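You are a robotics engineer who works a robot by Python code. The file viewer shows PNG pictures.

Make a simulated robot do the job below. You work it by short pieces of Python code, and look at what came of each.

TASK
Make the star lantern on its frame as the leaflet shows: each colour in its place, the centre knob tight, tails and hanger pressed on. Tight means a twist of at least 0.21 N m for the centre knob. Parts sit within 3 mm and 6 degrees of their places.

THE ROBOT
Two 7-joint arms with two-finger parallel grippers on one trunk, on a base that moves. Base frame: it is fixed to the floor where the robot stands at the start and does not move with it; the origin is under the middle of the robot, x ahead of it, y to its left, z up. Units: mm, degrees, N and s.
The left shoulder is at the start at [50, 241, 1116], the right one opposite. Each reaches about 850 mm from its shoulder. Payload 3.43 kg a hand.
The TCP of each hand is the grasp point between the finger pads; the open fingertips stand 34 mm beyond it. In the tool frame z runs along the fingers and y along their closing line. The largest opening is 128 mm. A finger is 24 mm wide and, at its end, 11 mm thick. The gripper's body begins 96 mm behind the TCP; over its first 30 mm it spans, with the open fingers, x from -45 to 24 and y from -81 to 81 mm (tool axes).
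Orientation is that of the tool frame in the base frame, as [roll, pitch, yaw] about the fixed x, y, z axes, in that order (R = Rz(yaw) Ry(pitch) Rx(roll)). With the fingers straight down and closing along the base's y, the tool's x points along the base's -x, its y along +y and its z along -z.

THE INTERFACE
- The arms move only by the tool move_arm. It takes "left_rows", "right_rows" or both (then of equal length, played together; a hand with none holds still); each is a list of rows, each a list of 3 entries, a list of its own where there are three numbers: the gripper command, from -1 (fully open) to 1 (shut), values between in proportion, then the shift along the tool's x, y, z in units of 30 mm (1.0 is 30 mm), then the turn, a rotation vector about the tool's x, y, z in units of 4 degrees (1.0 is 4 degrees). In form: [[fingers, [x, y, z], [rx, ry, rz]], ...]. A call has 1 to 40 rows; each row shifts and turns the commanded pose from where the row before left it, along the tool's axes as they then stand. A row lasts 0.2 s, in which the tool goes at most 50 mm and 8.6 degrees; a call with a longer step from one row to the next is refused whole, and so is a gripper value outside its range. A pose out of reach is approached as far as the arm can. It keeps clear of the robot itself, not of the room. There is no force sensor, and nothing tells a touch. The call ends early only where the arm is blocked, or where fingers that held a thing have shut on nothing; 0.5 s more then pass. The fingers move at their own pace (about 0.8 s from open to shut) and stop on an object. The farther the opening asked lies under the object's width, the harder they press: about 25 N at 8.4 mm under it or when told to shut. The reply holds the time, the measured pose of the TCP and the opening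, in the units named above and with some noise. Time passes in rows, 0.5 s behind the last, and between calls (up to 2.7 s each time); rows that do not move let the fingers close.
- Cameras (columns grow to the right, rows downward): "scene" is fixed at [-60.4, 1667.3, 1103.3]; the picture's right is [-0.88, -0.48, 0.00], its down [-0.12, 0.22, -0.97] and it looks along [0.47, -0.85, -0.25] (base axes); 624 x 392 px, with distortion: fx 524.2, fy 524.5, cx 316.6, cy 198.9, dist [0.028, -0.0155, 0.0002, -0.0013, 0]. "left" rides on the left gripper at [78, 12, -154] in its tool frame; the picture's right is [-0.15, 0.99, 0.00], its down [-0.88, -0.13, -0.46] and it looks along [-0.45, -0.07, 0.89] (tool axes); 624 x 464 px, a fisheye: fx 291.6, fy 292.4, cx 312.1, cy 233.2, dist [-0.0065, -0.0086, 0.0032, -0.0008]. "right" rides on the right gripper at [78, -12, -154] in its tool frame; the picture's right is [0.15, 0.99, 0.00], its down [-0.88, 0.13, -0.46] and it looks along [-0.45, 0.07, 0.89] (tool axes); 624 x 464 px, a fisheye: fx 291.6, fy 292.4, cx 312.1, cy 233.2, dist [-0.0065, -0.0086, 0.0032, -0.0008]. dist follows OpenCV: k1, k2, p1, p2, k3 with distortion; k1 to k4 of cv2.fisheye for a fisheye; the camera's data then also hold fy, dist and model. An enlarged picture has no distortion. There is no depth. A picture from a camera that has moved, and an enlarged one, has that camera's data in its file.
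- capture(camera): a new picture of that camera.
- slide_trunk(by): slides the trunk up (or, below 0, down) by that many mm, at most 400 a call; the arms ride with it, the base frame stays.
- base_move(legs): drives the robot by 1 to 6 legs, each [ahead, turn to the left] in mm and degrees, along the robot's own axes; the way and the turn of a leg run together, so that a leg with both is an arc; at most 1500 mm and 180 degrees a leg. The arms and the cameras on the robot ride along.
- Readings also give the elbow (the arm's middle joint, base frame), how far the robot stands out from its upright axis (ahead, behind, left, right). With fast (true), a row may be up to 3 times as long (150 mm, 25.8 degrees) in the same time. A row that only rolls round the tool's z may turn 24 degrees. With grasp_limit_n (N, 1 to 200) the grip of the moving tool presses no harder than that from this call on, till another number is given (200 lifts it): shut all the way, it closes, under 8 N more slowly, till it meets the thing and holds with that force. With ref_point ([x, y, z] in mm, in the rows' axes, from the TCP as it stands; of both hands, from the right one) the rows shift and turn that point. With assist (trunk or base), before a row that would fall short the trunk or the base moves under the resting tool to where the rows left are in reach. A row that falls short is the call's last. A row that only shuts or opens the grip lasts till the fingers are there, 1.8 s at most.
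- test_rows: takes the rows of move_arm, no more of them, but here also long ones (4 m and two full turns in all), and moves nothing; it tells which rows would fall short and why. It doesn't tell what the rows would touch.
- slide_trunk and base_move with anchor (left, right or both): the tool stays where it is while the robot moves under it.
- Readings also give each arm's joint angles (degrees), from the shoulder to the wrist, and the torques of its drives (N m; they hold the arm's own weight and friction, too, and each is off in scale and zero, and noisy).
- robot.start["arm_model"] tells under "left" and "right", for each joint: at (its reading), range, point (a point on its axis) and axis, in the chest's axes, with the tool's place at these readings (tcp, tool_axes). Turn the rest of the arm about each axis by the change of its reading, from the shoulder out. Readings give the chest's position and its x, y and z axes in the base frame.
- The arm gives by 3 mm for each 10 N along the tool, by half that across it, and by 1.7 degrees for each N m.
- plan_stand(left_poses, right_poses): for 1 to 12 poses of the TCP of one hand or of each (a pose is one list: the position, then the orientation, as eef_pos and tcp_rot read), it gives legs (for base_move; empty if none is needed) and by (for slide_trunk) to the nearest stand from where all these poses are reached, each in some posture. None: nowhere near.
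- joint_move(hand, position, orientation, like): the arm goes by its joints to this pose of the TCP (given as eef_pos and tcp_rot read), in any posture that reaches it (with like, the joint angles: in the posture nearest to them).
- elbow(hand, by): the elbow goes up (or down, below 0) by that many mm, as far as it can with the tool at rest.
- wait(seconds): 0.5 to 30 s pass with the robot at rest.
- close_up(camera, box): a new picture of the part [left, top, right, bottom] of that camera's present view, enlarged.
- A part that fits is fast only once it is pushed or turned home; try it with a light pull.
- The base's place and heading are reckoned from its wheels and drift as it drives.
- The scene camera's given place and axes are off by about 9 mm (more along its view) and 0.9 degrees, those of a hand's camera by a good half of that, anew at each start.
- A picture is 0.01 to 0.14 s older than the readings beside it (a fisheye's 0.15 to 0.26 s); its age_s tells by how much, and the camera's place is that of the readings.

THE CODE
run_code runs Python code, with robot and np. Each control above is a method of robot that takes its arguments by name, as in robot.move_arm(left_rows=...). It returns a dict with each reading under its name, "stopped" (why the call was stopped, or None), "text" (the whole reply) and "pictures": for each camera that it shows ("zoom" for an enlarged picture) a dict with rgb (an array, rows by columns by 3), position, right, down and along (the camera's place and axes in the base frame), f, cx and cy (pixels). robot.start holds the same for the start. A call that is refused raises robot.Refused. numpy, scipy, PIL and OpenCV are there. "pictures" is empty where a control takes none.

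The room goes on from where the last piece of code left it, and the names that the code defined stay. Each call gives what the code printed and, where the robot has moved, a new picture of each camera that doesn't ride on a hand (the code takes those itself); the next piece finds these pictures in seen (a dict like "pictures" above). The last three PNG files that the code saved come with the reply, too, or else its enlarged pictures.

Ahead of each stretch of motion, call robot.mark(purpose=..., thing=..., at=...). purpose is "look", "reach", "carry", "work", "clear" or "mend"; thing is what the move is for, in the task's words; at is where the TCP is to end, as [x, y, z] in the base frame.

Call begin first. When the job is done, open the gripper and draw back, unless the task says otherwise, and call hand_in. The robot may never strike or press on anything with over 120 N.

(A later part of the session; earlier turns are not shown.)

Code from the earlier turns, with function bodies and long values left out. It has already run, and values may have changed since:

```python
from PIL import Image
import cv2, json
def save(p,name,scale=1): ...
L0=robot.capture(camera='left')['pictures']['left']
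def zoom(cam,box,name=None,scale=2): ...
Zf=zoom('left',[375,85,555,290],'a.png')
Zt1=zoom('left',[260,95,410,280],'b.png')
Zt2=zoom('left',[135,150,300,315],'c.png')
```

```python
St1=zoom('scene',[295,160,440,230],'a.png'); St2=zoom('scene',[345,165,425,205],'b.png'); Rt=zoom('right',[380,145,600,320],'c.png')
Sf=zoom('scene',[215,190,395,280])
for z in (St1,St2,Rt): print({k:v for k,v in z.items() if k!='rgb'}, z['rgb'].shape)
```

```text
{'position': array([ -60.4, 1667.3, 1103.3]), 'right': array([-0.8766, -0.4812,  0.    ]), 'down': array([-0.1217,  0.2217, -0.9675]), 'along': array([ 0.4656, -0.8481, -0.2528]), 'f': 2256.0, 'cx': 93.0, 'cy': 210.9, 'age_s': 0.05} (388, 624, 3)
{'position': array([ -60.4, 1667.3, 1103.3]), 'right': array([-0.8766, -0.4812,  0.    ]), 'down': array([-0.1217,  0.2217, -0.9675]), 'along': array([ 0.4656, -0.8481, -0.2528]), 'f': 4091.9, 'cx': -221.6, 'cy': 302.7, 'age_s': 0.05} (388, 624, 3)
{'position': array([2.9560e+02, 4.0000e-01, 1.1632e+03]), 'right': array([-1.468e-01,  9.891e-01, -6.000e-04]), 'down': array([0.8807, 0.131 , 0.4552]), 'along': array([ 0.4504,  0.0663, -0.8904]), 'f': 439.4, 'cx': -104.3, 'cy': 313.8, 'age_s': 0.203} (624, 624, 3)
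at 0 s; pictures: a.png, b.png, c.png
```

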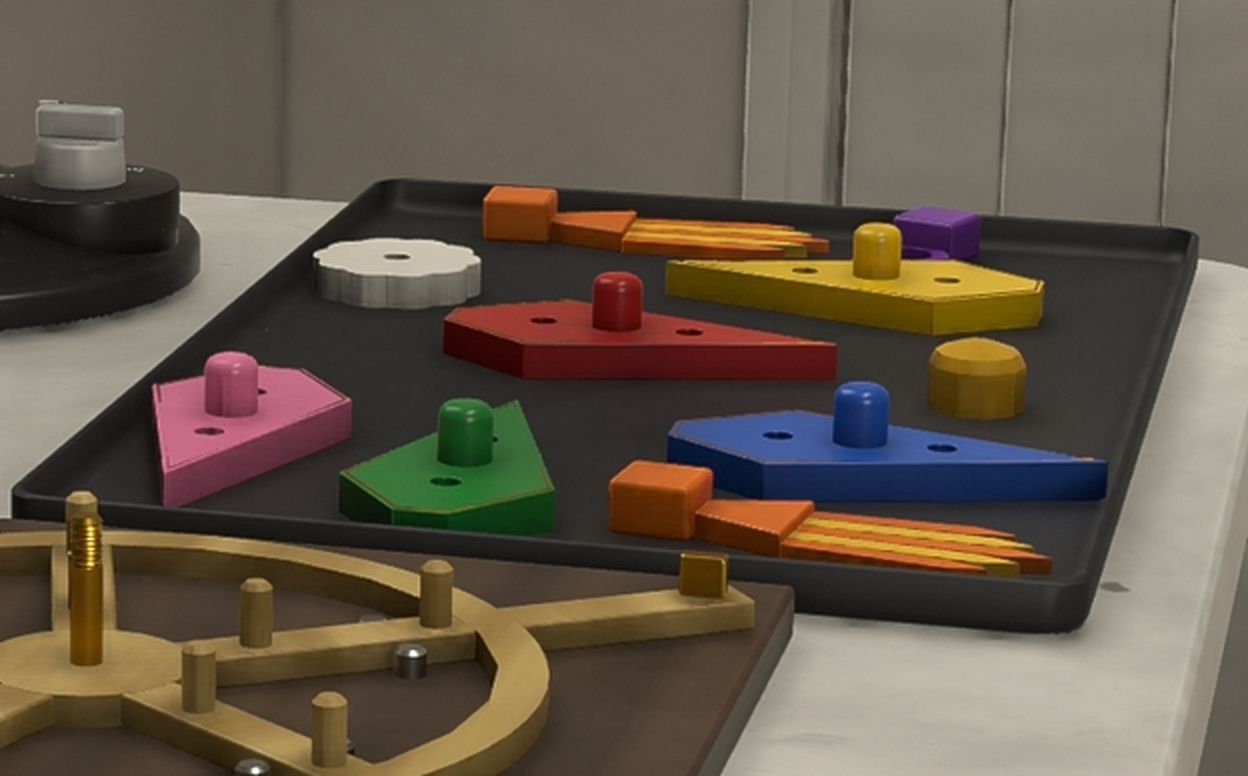

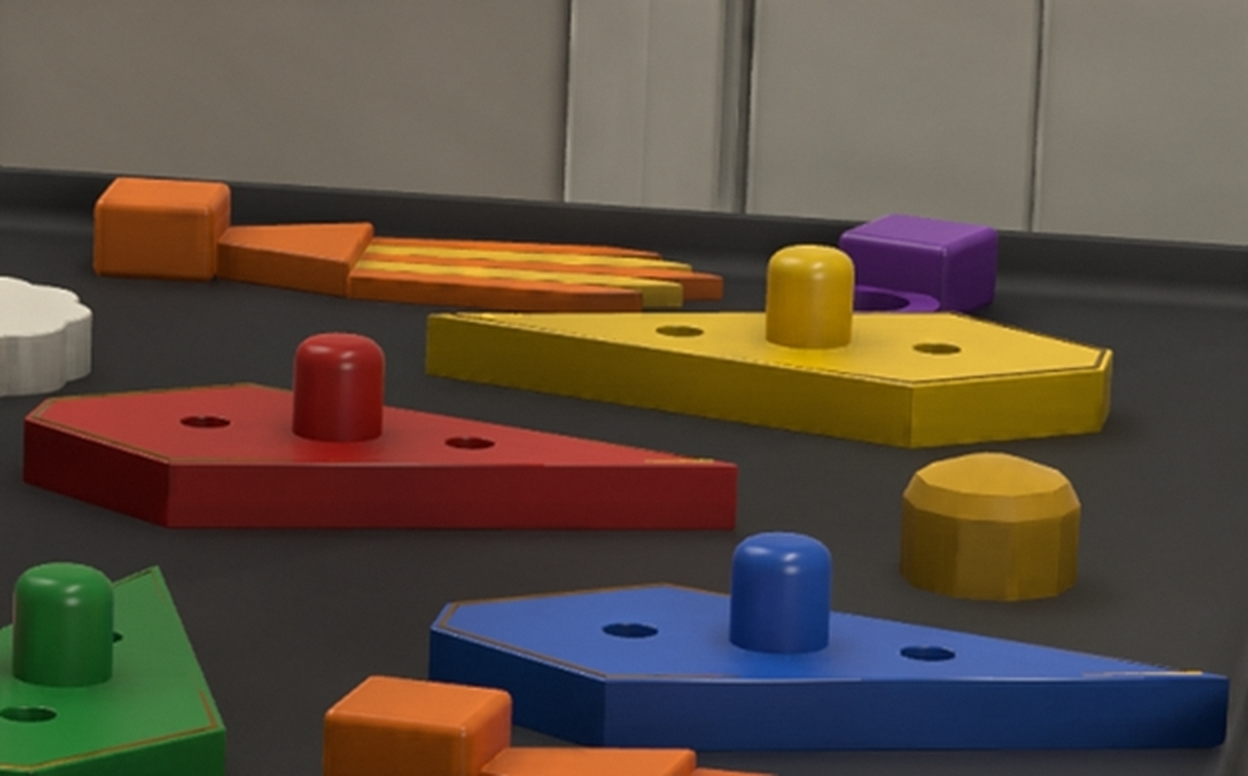

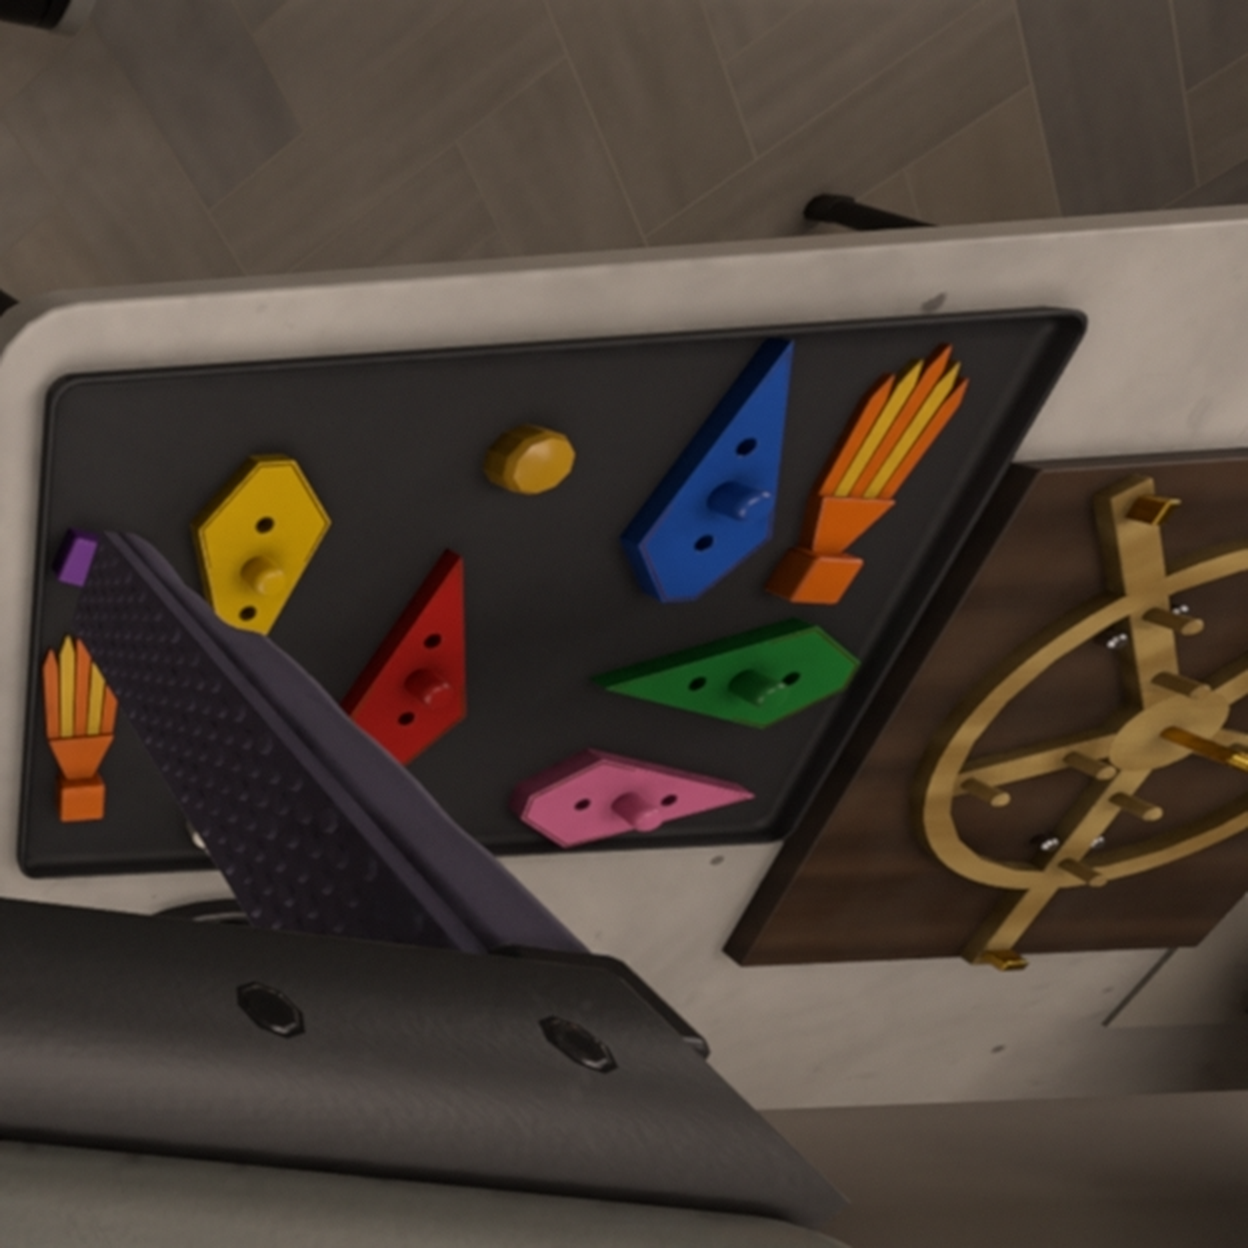

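```python
from scipy.spatial.transform import Rotation as Rot
from scipy.optimize import least_squares
np.set_printoptions(precision=2,suppress=True,linewidth=160)
def camR(z):
    M=np.array([z['right'],z['down'],z['along']],float).T
    u,s,vt=np.linalg.svd(M); return u@vt
VIEWS={}
def addview(name,z,cam,obs,scale=2,grp=None):
    VIEWS[name]=dict(z=z,cam=cam,grp=grp or name,obs={k:((v[0]+.5)/scale-.5,(v[1]+.5)/scale-.5) for k,v in obs.items()})
addview('Zt1',Zt1,'left',dict(bo=(378,443),bi=(445,613),go=(646,840),gi=(808,783),pi=(625,1094),po=(776,1046),ro=(126,904),ri=(192,1039),sA=(567,97),sB=(1023,1114)),grp='L0')
addview('Zt2',Zt2,'left',dict(yi=(538,482),ro=(978,581),ri=(1046,720),w=(917,968)),grp='L0')
addview('Rt',Rt,'right',dict(bo=(746,446),bi=(704,542),go=(698,683),gi=(792,679),pi=(582,804),po=(669,800),ro=(432,640),ri=(406,718),yi=(265,524),yo=(248,613),sA=(934,301),sB=(716,860),
   Pbo=(1195,626),Pbi=(1202,692),Ppo=(1002,799),Ppi=(1108,772),Pri=(1154,813),Pro=(1098,880),sC=(998,1049)),grp='R0')
addview('St1',St1,'scene',dict(bi=(778,435),bo=(941,448),gi=(445,481),po=(209,431),ri=(544,320),ro=(689,332),yo=(805,270),yi=(947,280),w=(397,257),sA=(1115,586)),grp='S')
addview('Zf',Zf,'left',dict(Pbo=(346,629),Pbi=(433,697),Pgo=(650,520),Pgi=(574,647),Pyi=(622,747),Pyo=(744,741),Pri=(520,849),Pro=(527,942),Ppi=(407,820),sc=(543,771),sB=(112,1036),sC=(702,1166),sD=(910,505)),grp='L0')
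addview('Sf',Sf,'scene',dict(Pro=(337,255),Pri=(484,267),Pyi=(536,318),Pyo=(433,360),Pgi=(714,318),Pgo=(819,357),Pbi=(760,265),Pbo=(905,251),Ppo=(620,196),sc=(623,215),sD=(527,631)),grp='S')
CAL={c:np.zeros(6) for c in ('left','right','scene')}
def campose(z,cam,cal=None):
    c=(cal or CAL)[cam]; R=camR(z)
    return np.array(z['position'],float)+R@c[:3], R@Rot.from_rotvec(np.radians(c[3:])).as_matrix()
def proj(z,cam,P,cal=None):
    p,R=campose(z,cam,cal); q=(np.atleast_2d(P)-p)@R
    return np.c_[z['f']*q[:,0]/q[:,2]+z['cx'],z['f']*q[:,1]/q[:,2]+z['cy']]
def ray(z,cam,uv,cal=None):
    p,R=campose(z,cam,cal); d=R@np.array([(uv[0]-z['cx'])/z['f'],(uv[1]-z['cy'])/z['f'],1]); return p,d/np.linalg.norm(d)
def onz(z,cam,uv,h,scale=2):
    p,d=ray(z,cam,((uv[0]+.5)/scale-.5,(uv[1]+.5)/scale-.5)); return p+d*(h-p[2])/d[2]
def tri(rays):
    A=np.zeros((3,3));b=np.zeros(3)
    for p,d in rays:
        M=np.eye(3)-np.outer(d,d);A+=M;b+=M@p
    return np.linalg.solve(A,b)
names=sorted({k for v in VIEWS.values() for k in v['obs']})
P0={k:tri([ray(v['z'],v['cam'],v['obs'][k]) for v in VIEWS.values() if k in v['obs']]) for k in names}
def res(x):
    cal={c:x[6*i:6*i+6] for i,c in enumerate(('left','right','scene'))}
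    P=dict(zip(names,x[18:].reshape(-1,3))); r=[]
    for v in VIEWS.values():
        ks=list(v['obs']); r+=list(((proj(v['z'],v['cam'],np.array([P[k] for k in ks]),cal)-np.array([v['obs'][k] for k in ks]))/0.5).ravel())
    r+=list(cal['left']/[3,3,3,.3,.3,.3])+list(cal['right']/[3,3,3,.3,.3,.3])+list(cal['scene']/[5,5,8,.5,.5,.5])
    for g in ([k for k in names if k[0]=='P'],[k for k in names if k[0] in 'bgpry'],['sA','sB','sC','sD']):
        zz=np.array([P[k][2] for k in g]); r+=list((zz-zz.mean())/0.2)
    return np.array(r)
s=least_squares(res,np.r_[np.zeros(18),np.array([P0[k] for k in names]).ravel()])
print(s.cost,len(s.fun)); 
for i,c in enumerate(('left','right','scene')): CAL[c]=s.x[6*i:6*i+6]; print(c,CAL[c])
PT=dict(zip(names,s.x[18:].reshape(-1,3)))
sd=np.sqrt(np.diag(np.linalg.inv(s.jac.T@s.jac)))
print(sd[:21])
for k in names: print(k,PT[k],P0[k])
for c in 'bgpry':
    d=PT[c+'o']-PT[c+'i']; e=PT['P'+c+'o']-PT['P'+c+'i']
    print(c,np.linalg.norm(d),np.degrees(np.arctan2(d[1],d[0])),'pins',np.linalg.norm(e),np.degrees(np.arctan2(e[1],e[0])),np.linalg.norm((PT['P'+c+'i']-PT['sc'])[:2]))
```

```text
29.735388515421093 176
left [ 2.98 -1.74 -6.43 -0.1   0.35  0.6 ]
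right [-2.8   1.3   6.07 -0.3  -0.09 -0.08]
scene [ 2.6  -0.46  7.73 -0.33  0.42 -0.14]
[2.19 2.09 2.11 0.15 0.13 0.13 2.63 2.27 2.15 0.1  0.11 0.13 3.75 2.86 6.25 0.06 0.14 0.08 2.34 2.8  2.61]
Pbi [424.02 727.46 781.43] [425.18 724.82 784.51]
Pbo [392.22 692.19 781.35] [393.45 688.87 785.01]
Pgi [412.5  778.34 781.17] [419.43 772.15 779.18]
Pgo [369.12 797.36 781.43] [375.83 790.13 779.82]
Ppi [474.85 722.76 781.28] [463.71 702.92 797.71]
Ppo [498.9  681.35 781.31] [499.81 693.47 785.76]
Pri [495.42 770.   781.36] [496.42 769.16 783.26]
Pro [541.71 779.82 781.15] [542.9  780.04 782.34]
Pyi [456.71 804.   781.24] [463.7  798.89 778.79]
Pyo [461.66 851.22 781.33] [468.55 846.49 778.39]
bi [392.23 458.73 758.9 ] [393.65 457.74 765.03]
bo [345.89 448.79 758.84] [347.67 447.21 765.39]
gi [455.89 551.28 758.96] [457.01 550.23 763.77]
go [466.06 504.69 758.98] [457.83 496.83 772.71]
pi [549.3  489.35 758.9 ] [539.49 482.88 770.69]
po [539.26 536.13 758.93] [540.3  536.48 762.87]
ri [509.31 363.4  758.95] [509.72 363.07 764.58]
ro [462.67 354.59 758.88] [463.33 354.05 765.08]
sA [275.19 507.18 743.03] [277.58 503.5  749.79]
sB [586.95 614.08 742.95] [574.28 602.19 756.63]
sC [716.17 916.81 743.02] [694.24 888.6  759.2 ]
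sD [387.8  924.8  742.92] [394.69 918.66 738.86]
sc [452.55 760.75 801.63] [459.52 755.52 800.05]
w [590.13 304.14 758.88] [598.37 301.8  761.93]
yi [414.99 244.52 758.94] [416.79 246.75 765.85]
yo [461.59 254.68 758.98] [464.47 261.71 763.68]
b 47.394026046176336 -167.90179267716337 pins 47.488307981534696 -132.0481850625469 43.845266887450144
g 47.68210307928709 -77.6919589124197 pins 47.366165138898246 156.3185644914271 43.74104049146582
p 47.84170119810221 102.11397852867513 pins 47.89113757312835 -59.85141600504082 44.05037084054446
r 47.46062868741829 -169.31303150439743 pins 47.32435971687292 11.983228851548283 43.85054055063809
y 47.69269620367851 12.30702067933556 pins 47.4724690324075 84.01084171316965 43.45346663728845
at 0 s; pictures: none, as the robot has not moved
```

```python
def U(uv,scale=2): return ((uv[0]+.5)/scale-.5,(uv[1]+.5)/scale-.5)
def height(z,cam,uv,xy):
    p,d=ray(z,cam,U(uv)); t=np.dot(np.array(xy[:2])-p[:2],d[:2])/np.dot(d[:2],d[:2]); return p+t*d
def tri2(*a):
    rs=[ray(z,c,U(uv)) for z,c,uv in a]; P=tri(rs); return P,[round(np.linalg.norm(np.cross(P-p,d)),2) for p,d in rs]
print('pin base',height(Sf,'scene',(819,413),PT['Pgo']),height(Sf,'scene',(433,416),PT['Pyo']),height(Sf,'scene',(623,331),PT['sc']))
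print('board corner',tri2((Sf,'scene',(1030,579)),(Zf,'left',(858,200))))
print('board corner',tri2((Sf,'scene',(1193,269)),(Zf,'left',(60,506))))
print('blue tip top',tri2((St2,'scene',(1228,677)),(Zt1,'left',(303,258))))
bt=onz(Zt1,'left',(303,258),758.9); print('blue tip',bt,height(St2,'scene',(1226,745),bt))
bk=(PT['bi']+PT['bo'])/2; print('blue knob top',height(St2,'scene',(781,538),bk),bk, 'l/r',height(St2,'scene',(731,600),bk),height(St2,'scene',(831,600),bk))
print('knob top',tri2((St2,'scene',(781,538)),(Zt1,'left',(411,546))))
print('nut top',tri2((St2,'scene',(992,455)),(Zt2,'left',(889,252)),(Rt,'right',(543,462))))
print('tail1 top corners',[tri2((St1,'scene',a),(Zt1,'left',b)) for a,b in (((611,480),(756,640)),((693,486),(739,551)),((713,467),(653,571)),((635,461),(671,660)))])
print('posts',tri2((Sf,'scene',(998,448)),(Zf,'left',(768,300))),tri2((Sf,'scene',(1122,246)),(Zt1,'left',(1153,324))),tri2((Sf,'scene',(116,249)),(Rt,'right',(1012,964))))
print('washer',onz(Zt2,'left',(827,965),758.9),onz(Zt2,'left',(1008,975),758.9))
for i in range(4):
    r=robot.capture(camera='left'); print(r['text'][:300],r['pictures']['left']['position'],r['pictures']['left']['along']*100)
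print(r.keys())
Sfan=zoom('scene',[200,30,400,200],'a.png'); Srob=zoom('scene',[380,60,624,392],'b.png'); Lrob=zoom('left',[20,0,260,200],'c.png')
```

```text
pin base [368.95 797.27 765.2 ] [461.96 851.41 765.05] [452.66 760.81 765.65]
board corner (array([276.94, 863.87, 757.28]), [np.float64(1.08), np.float64(1.08)])
board corner (array([335.82, 592.79, 757.4 ]), [np.float64(0.3), np.float64(0.3)])
blue tip top (array([299.7 , 438.35, 758.34]), [np.float64(0.06), np.float64(0.06)])
blue tip [299.71 438.41 758.9 ] [299.33 438.3  747.21]
blue knob top [369.14 453.79 775.67] [369.06 453.76 758.87] l/r [376.17 456.33 765.11] [361.28 451.05 765.83]
knob top (array([369.12, 453.7 , 775.64]), [np.float64(0.06), np.float64(0.06)])
nut top (array([366.41, 355.28, 766.82]), [np.float64(1.64), np.float64(1.21), np.float64(1.79)])
tail1 top corners [(array([410.95, 539.35, 762.5 ]), [np.float64(0.43), np.float64(0.43)]), (array([386.82, 536.92, 763.25]), [np.float64(0.21), np.float64(0.21)]), (array([389.33, 514.51, 762.73]), [np.float64(0.79), np.float64(0.79)]), (array([413.22, 516.51, 762.1 ]), [np.float64(0.28), np.float64(0.28)])]
posts (array([302.31, 826.47, 775.94]), [np.float64(0.55), np.float64(0.55)]) (array([343.57, 637.46, 775.87]), [np.float64(0.23), np.float64(0.23)]) (array([613.78, 794.66, 775.99]), [np.float64(0.54), np.float64(0.54)])
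washer [584.39 276.85 758.9 ] [597.12 331.45 758.9 ]
taken [ 262.3  475.9 1214.3] [ 45.05  -6.78 -89.02]
taken [ 262.3  475.9 1214.3] [ 45.05  -6.78 -89.02]
taken [ 262.3  475.9 1214.3] [ 45.05  -6.78 -89.02]
taken [ 262.3  475.9 1214.3] [ 45.05  -6.78 -89.02]
dict_keys(['stopped', 'text', 'taken', 'pictures'])
at 0 s; pictures: a.png, b.png, c.png
```

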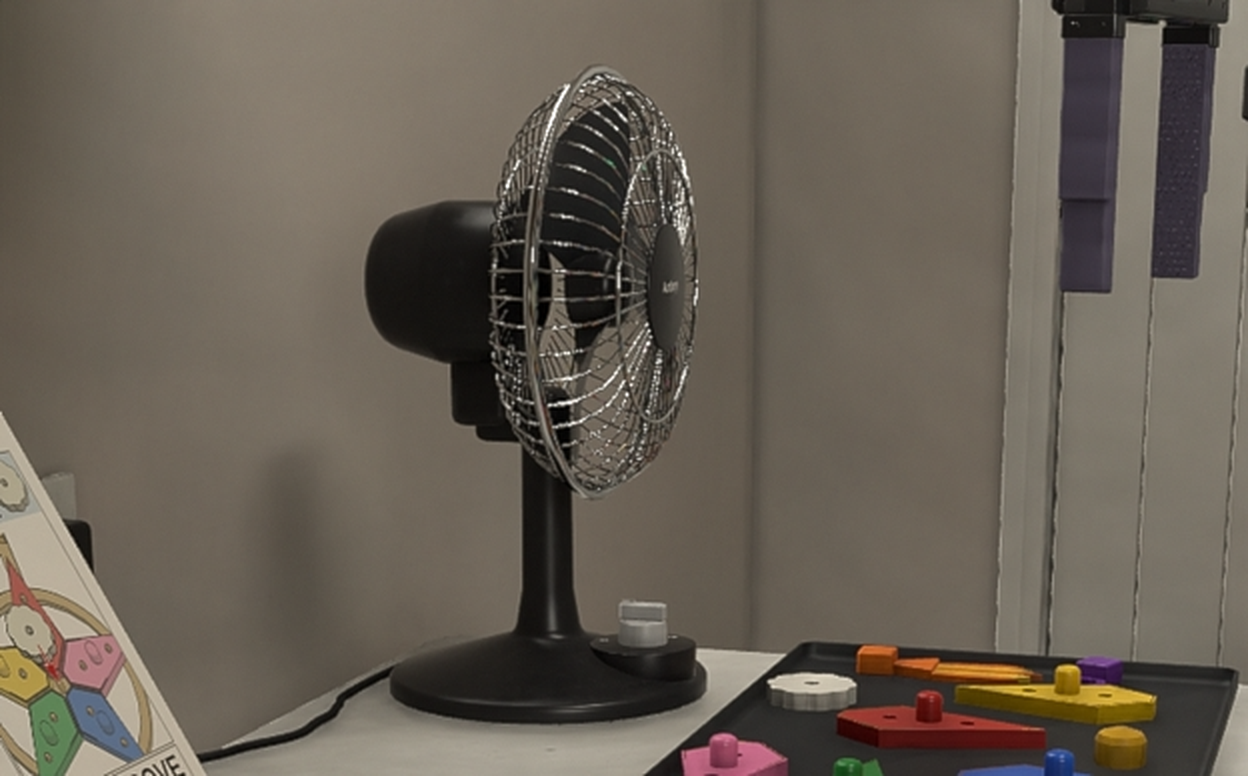

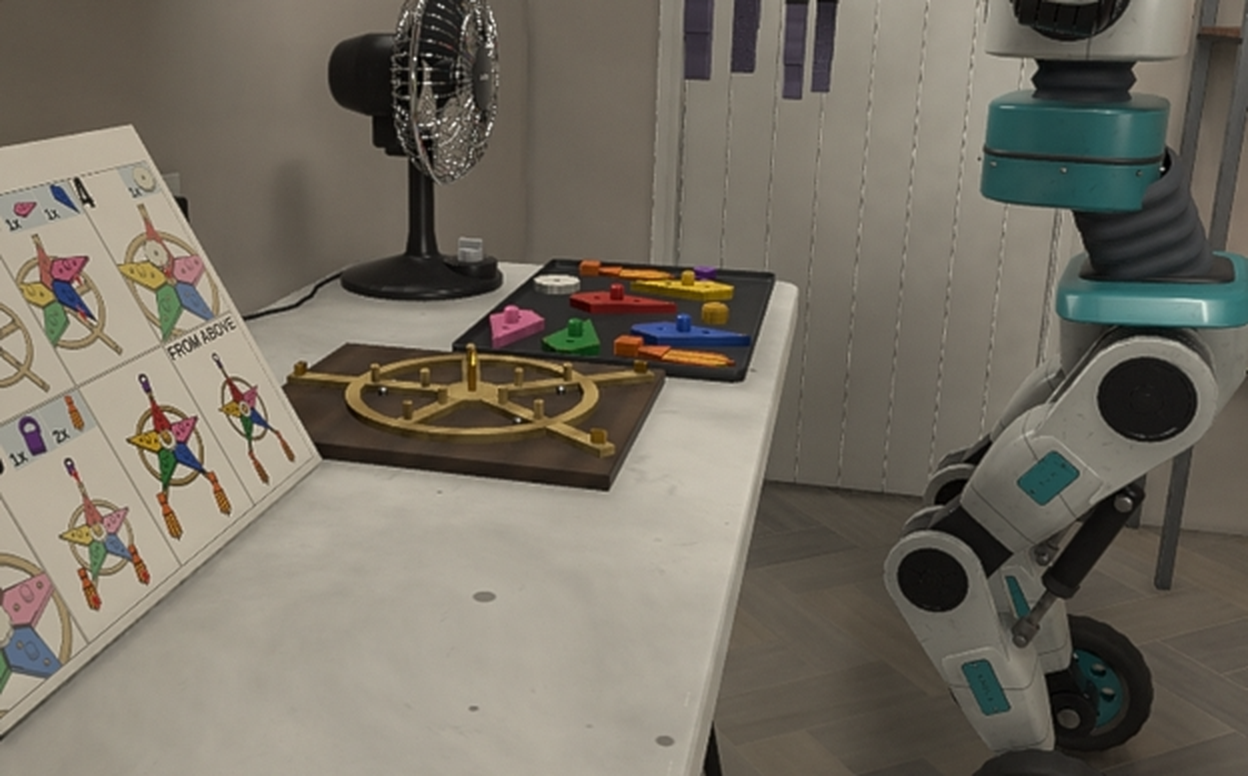

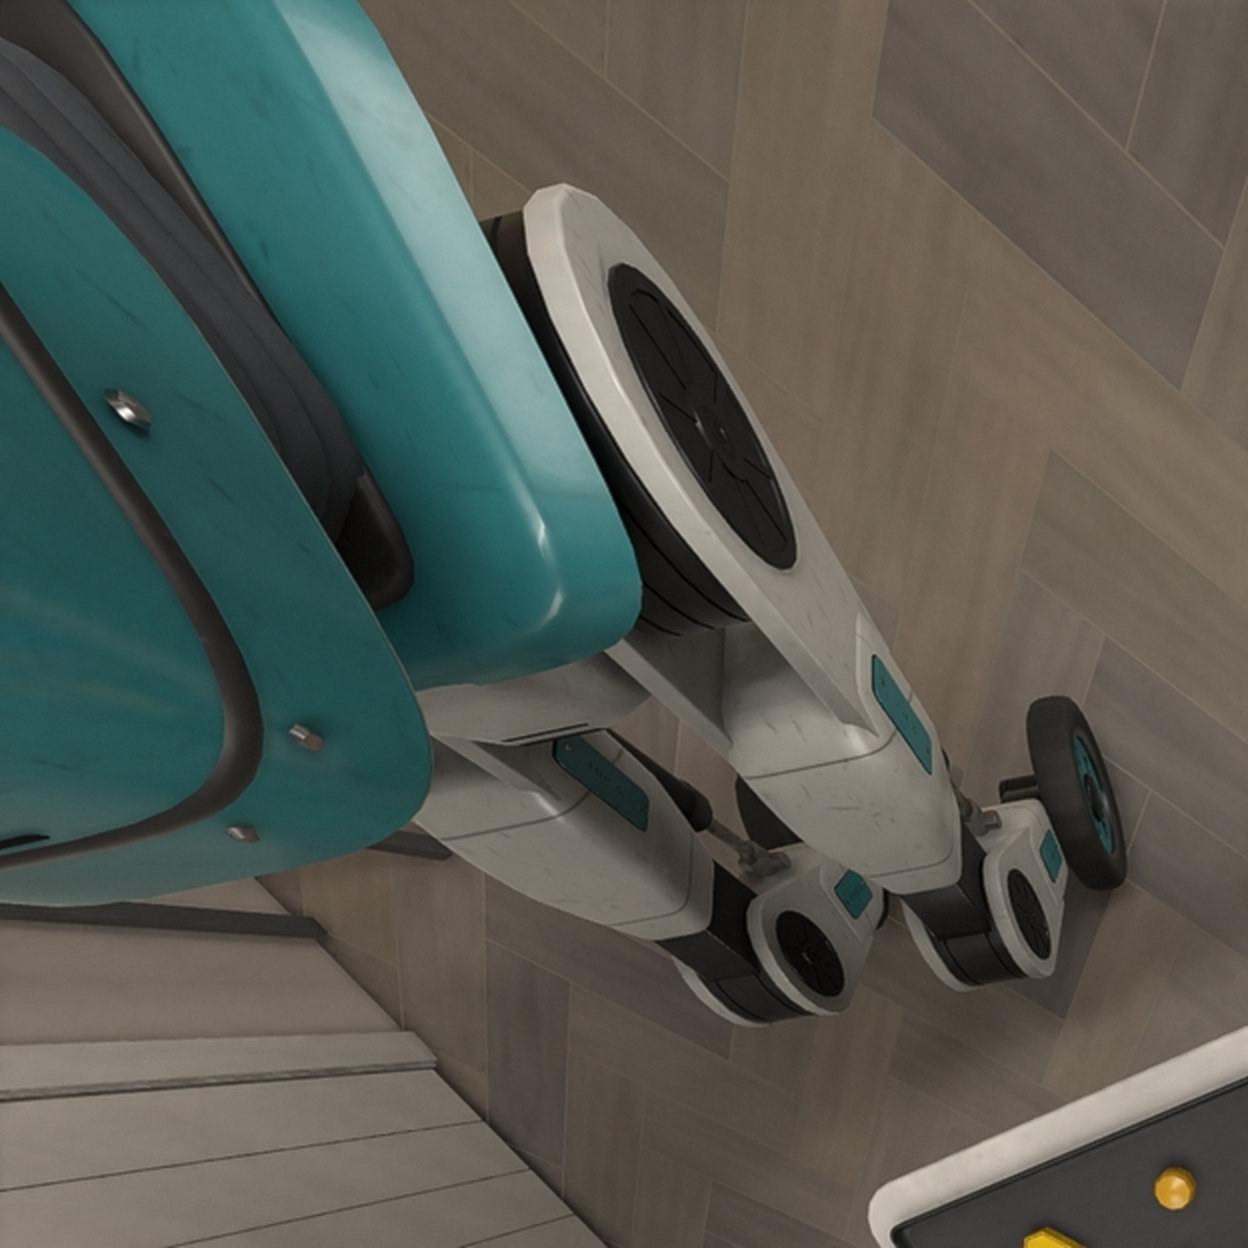

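```python
def ortho(z,cam,h,xr,yr,res=0.5):
    xs=np.arange(xr[1],xr[0],-res); ys=np.arange(yr[1],yr[0],-res)
    X,Y=np.meshgrid(xs,ys,indexing='ij'); P=np.c_[X.ravel(),Y.ravel(),np.full(X.size,h)]
    if z.get('model')=='fisheye':
        p,R=campose(z,cam); q=(P-p)@R; r=np.hypot(q[:,0],q[:,1]); th=np.arctan2(r,q[:,2]); k=z['dist']
        td=th*(1+k[0]*th**2+k[1]*th**4+k[2]*th**6+k[3]*th**8); uv=np.c_[z['f']*td*q[:,0]/r+z['cx'],z['fy']*td*q[:,1]/r+z['cy']]
    else: uv=proj(z,cam,P)
    return cv2.remap(np.asarray(z['rgb']).astype(np.uint8),uv[:,0].reshape(X.shape).astype(np.float32),uv[:,1].reshape(X.shape).astype(np.float32),cv2.INTER_CUBIC)
def grid(im,xr,yr,res,step):
    im=im.copy()
    for x in np.arange(np.ceil(xr[0]/step)*step,xr[1],step):
        v=int(round((xr[1]-x)/res)); cv2.line(im,(0,v),(im.shape[1],v),(0,255,255),1); cv2.putText(im,'%d'%x,(2,v-2),0,.45,(0,255,255),1)
    for y in np.arange(np.ceil(yr[0]/step)*step,yr[1],step):
        u=int(round((yr[1]-y)/res)); cv2.line(im,(u,0),(u,im.shape[0]),(0,255,255),1); cv2.putText(im,'%d'%y,(u+2,12),0,.45,(0,255,255),1)
    return im
xr,yr=(100,850),(50,1200)
Image.fromarray(grid(ortho(L0,'left',750,xr,yr,1),xr,yr,1,100)).save('a.png')
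print('fan base near edge',onz(Sfan,'scene',(548,722),743),'left',onz(Sfan,'scene',(391,694),743),'right',onz(Sfan,'scene',(706,694),743))
print('fan base front',onz(Zt2,'left',(1140,1085),748),onz(Zt2,'left',(885,1240),750))
print('leaflet corner',tri2((Sf,'scene',(178,539)),(Zf,'left',(845,768))))
print('leaflet far bottom',onz(Srob,'scene',(3,738),745))
print('table edge',onz(Zf,'left',(0,207),743),onz(Zf,'left',(460,2),743),onz(Zt2,'left',(50,222),743))
print('table legs foot',onz(Rt,'right',(818,207),0))
Rl=zoom('right',[330,90,624,300],'b.png')
Sg=zoom('scene',[370,0,530,110],'c.png')
```

```text
fan base near edge [717.84 418.9  743.  ] left [848.25 403.89 743.  ] right [668.23 302.34 743.  ]
fan base front [656.37 360.6  748.  ] [708.49 260.24 750.  ]
leaflet corner (array([495.97, 925.36, 747.58]), [np.float64(0.45), np.float64(0.45)])
leaflet far bottom [ 412.38 1303.05  745.  ]
table edge [234.91 578.33 743.  ] [200.3 730.7 743. ] [330.55 136.41 743.  ]
table legs foot [ 156.5  1204.23    0.  ]
at 0 s; pictures: a.png, b.png, c.png
```

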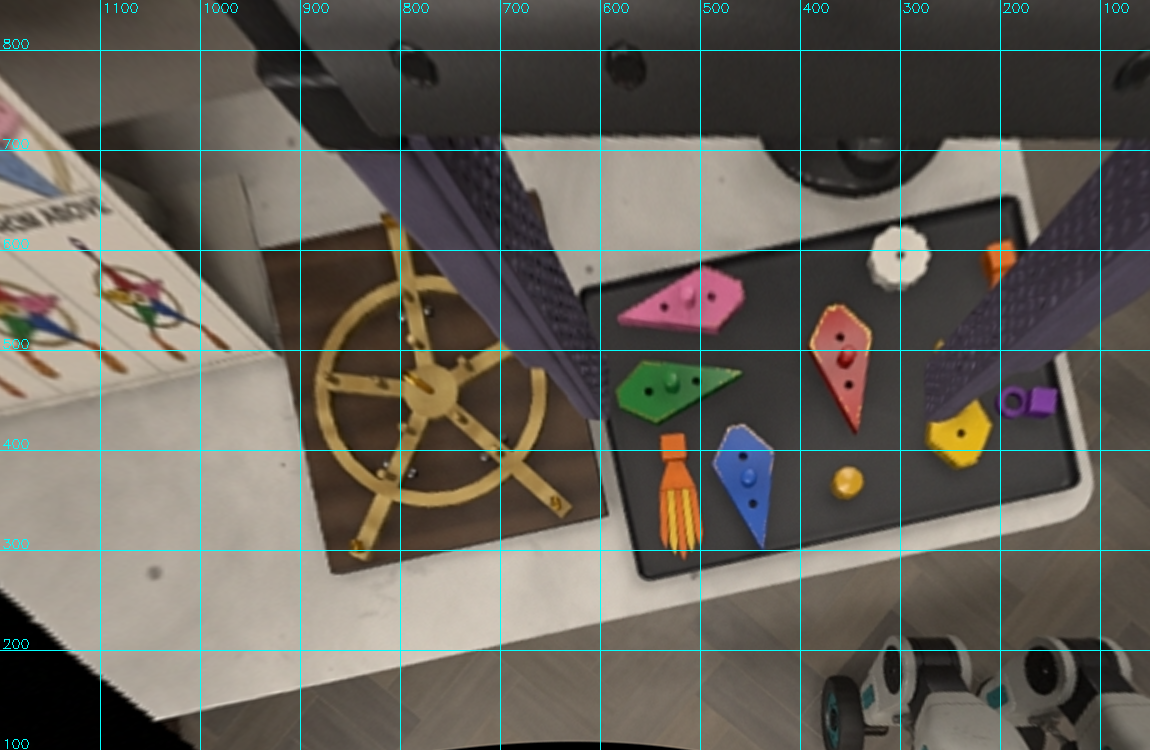

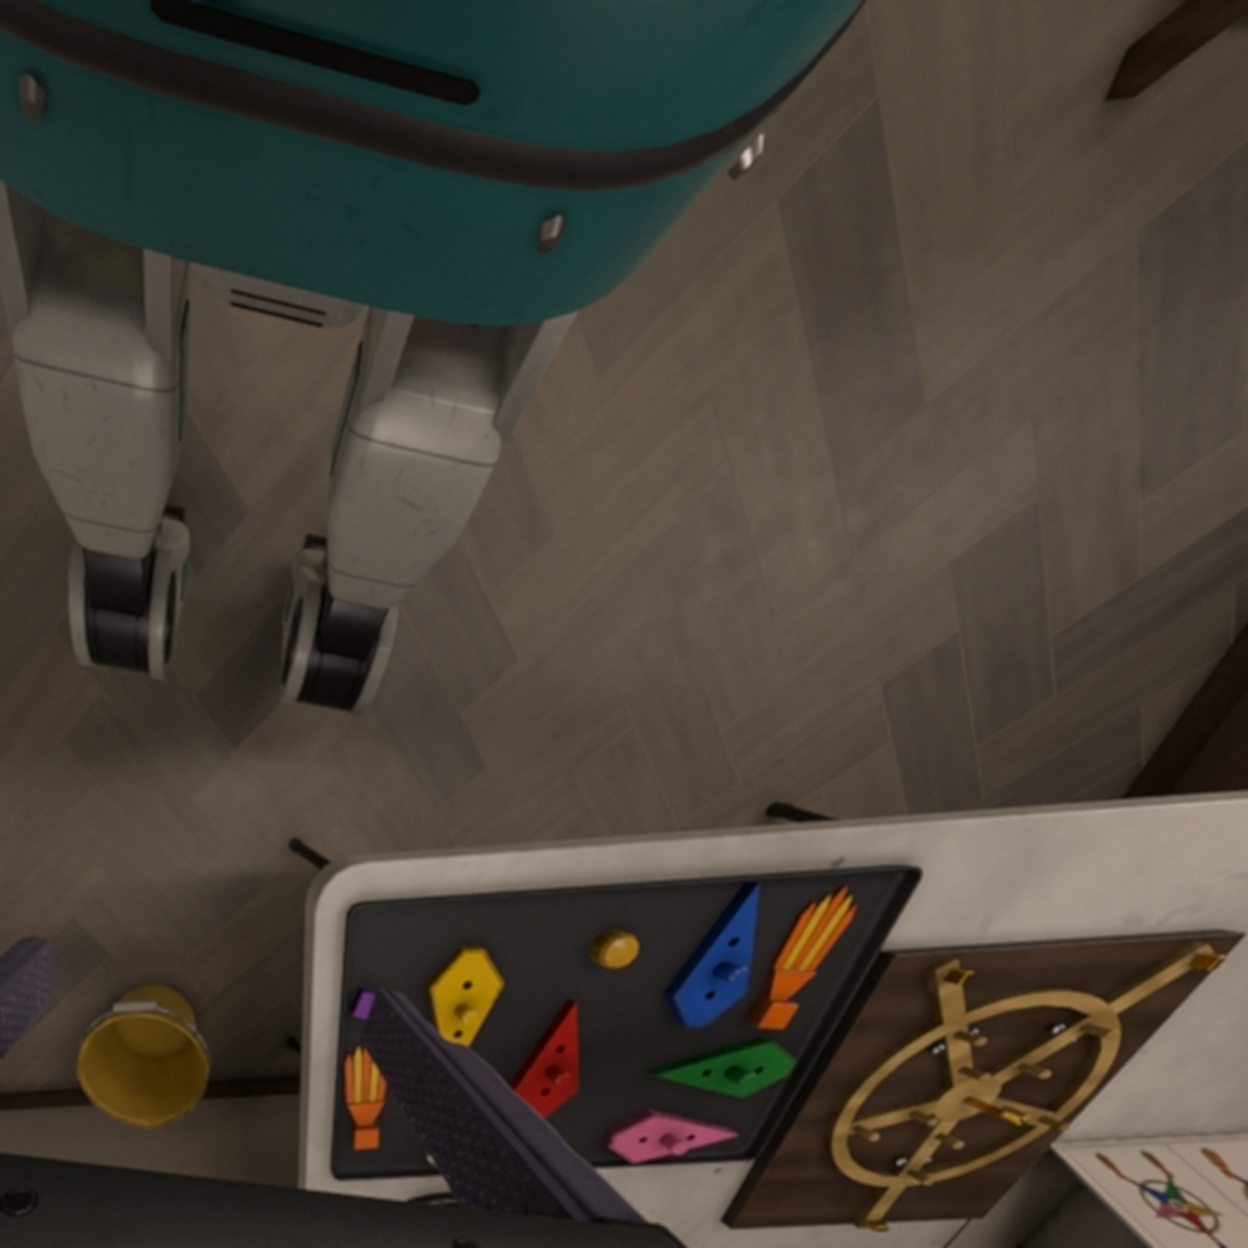

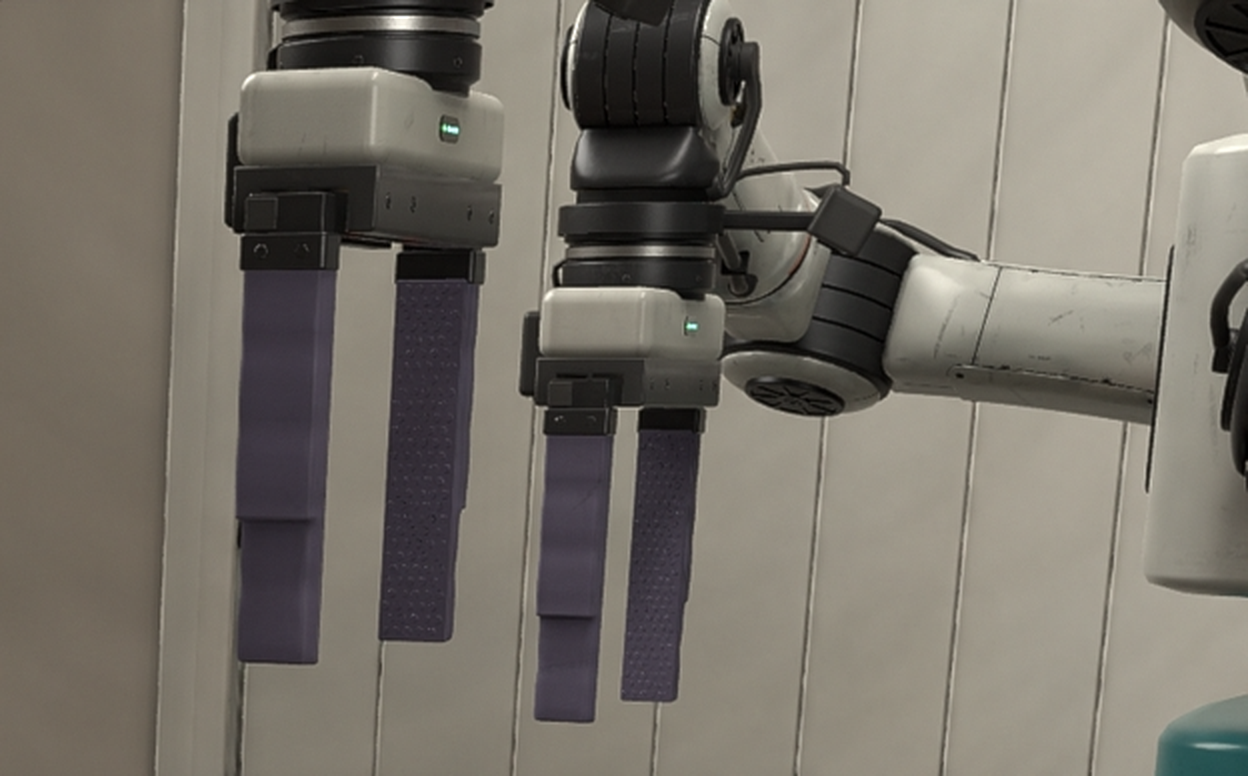

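```python
def Rt_(rpy): return Rot.from_euler('xyz',rpy,degrees=True).as_matrix()
st=robot.start
def toolpts(r,h,pts): return np.array(r[h+'_eef_pos'])+np.array(pts,float)@Rt_(r[h+'_tcp_rot']).T
def draw(z,cam,P,name=None,scale=2,col=(0,255,255),im=None,rad=4):
    if im is None: im=np.array(Image.fromarray(np.asarray(z['rgb']).astype(np.uint8)).resize((z['rgb'].shape[1]*scale,z['rgb'].shape[0]*scale),Image.LANCZOS))
    for u,v in (proj(z,cam,P)+.5)*scale-.5:
        if abs(u)<5000 and abs(v)<5000: cv2.circle(im,(int(round(u*16)),int(round(v*16))),rad*16,col,1,cv2.LINE_AA,4)
    if name: Image.fromarray(im).save(name)
    return im
tips=[[x,y,34] for x in (12,-12) for y in (64,-64,75,-75)]
Sg2=zoom('scene',[385,65,470,110]); Lg=zoom('left',[190,165,430,265])
draw(Sg2,'scene',np.r_[toolpts(st,'left',tips),toolpts(st,'right',tips)],'a.png')
im=draw(Lg,'left',toolpts(st,'left',tips))
c=CAL['left'].copy(); CAL['left']=np.zeros(6); draw(Lg,'left',toolpts(st,'left',tips),'b.png',col=(255,0,0),im=im); CAL['left']=c
Rg=zoom('right',[190,150,440,260])
im=draw(Rg,'right',toolpts(st,'right',tips))
c=CAL['right'].copy(); CAL['right']=np.zeros(6); draw(Rg,'right',toolpts(st,'right',tips),'c.png',col=(255,0,0),im=im); CAL['right']=c
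R=Rt_(st['left_tcp_rot']); print((L0['position']-st['left_eef_pos'])@R); print((R.T@camR(L0))*100)
print(st['left_eef_pos'],st['left_tcp_rot'],list(L0['position']))
```

```text
[  77.1    12.87 -154.68]
[[-14.6  -88.08 -45.05]
 [ 98.93 -12.85  -6.93]
 [  0.32 -45.58  89.01]]
[339.4, 463.3, 1059.6] [179.9, 0.0, -180.0] [np.float64(262.3), np.float64(475.9), np.float64(1214.3)]
at 0 s; pictures: a.png, b.png, c.png
```

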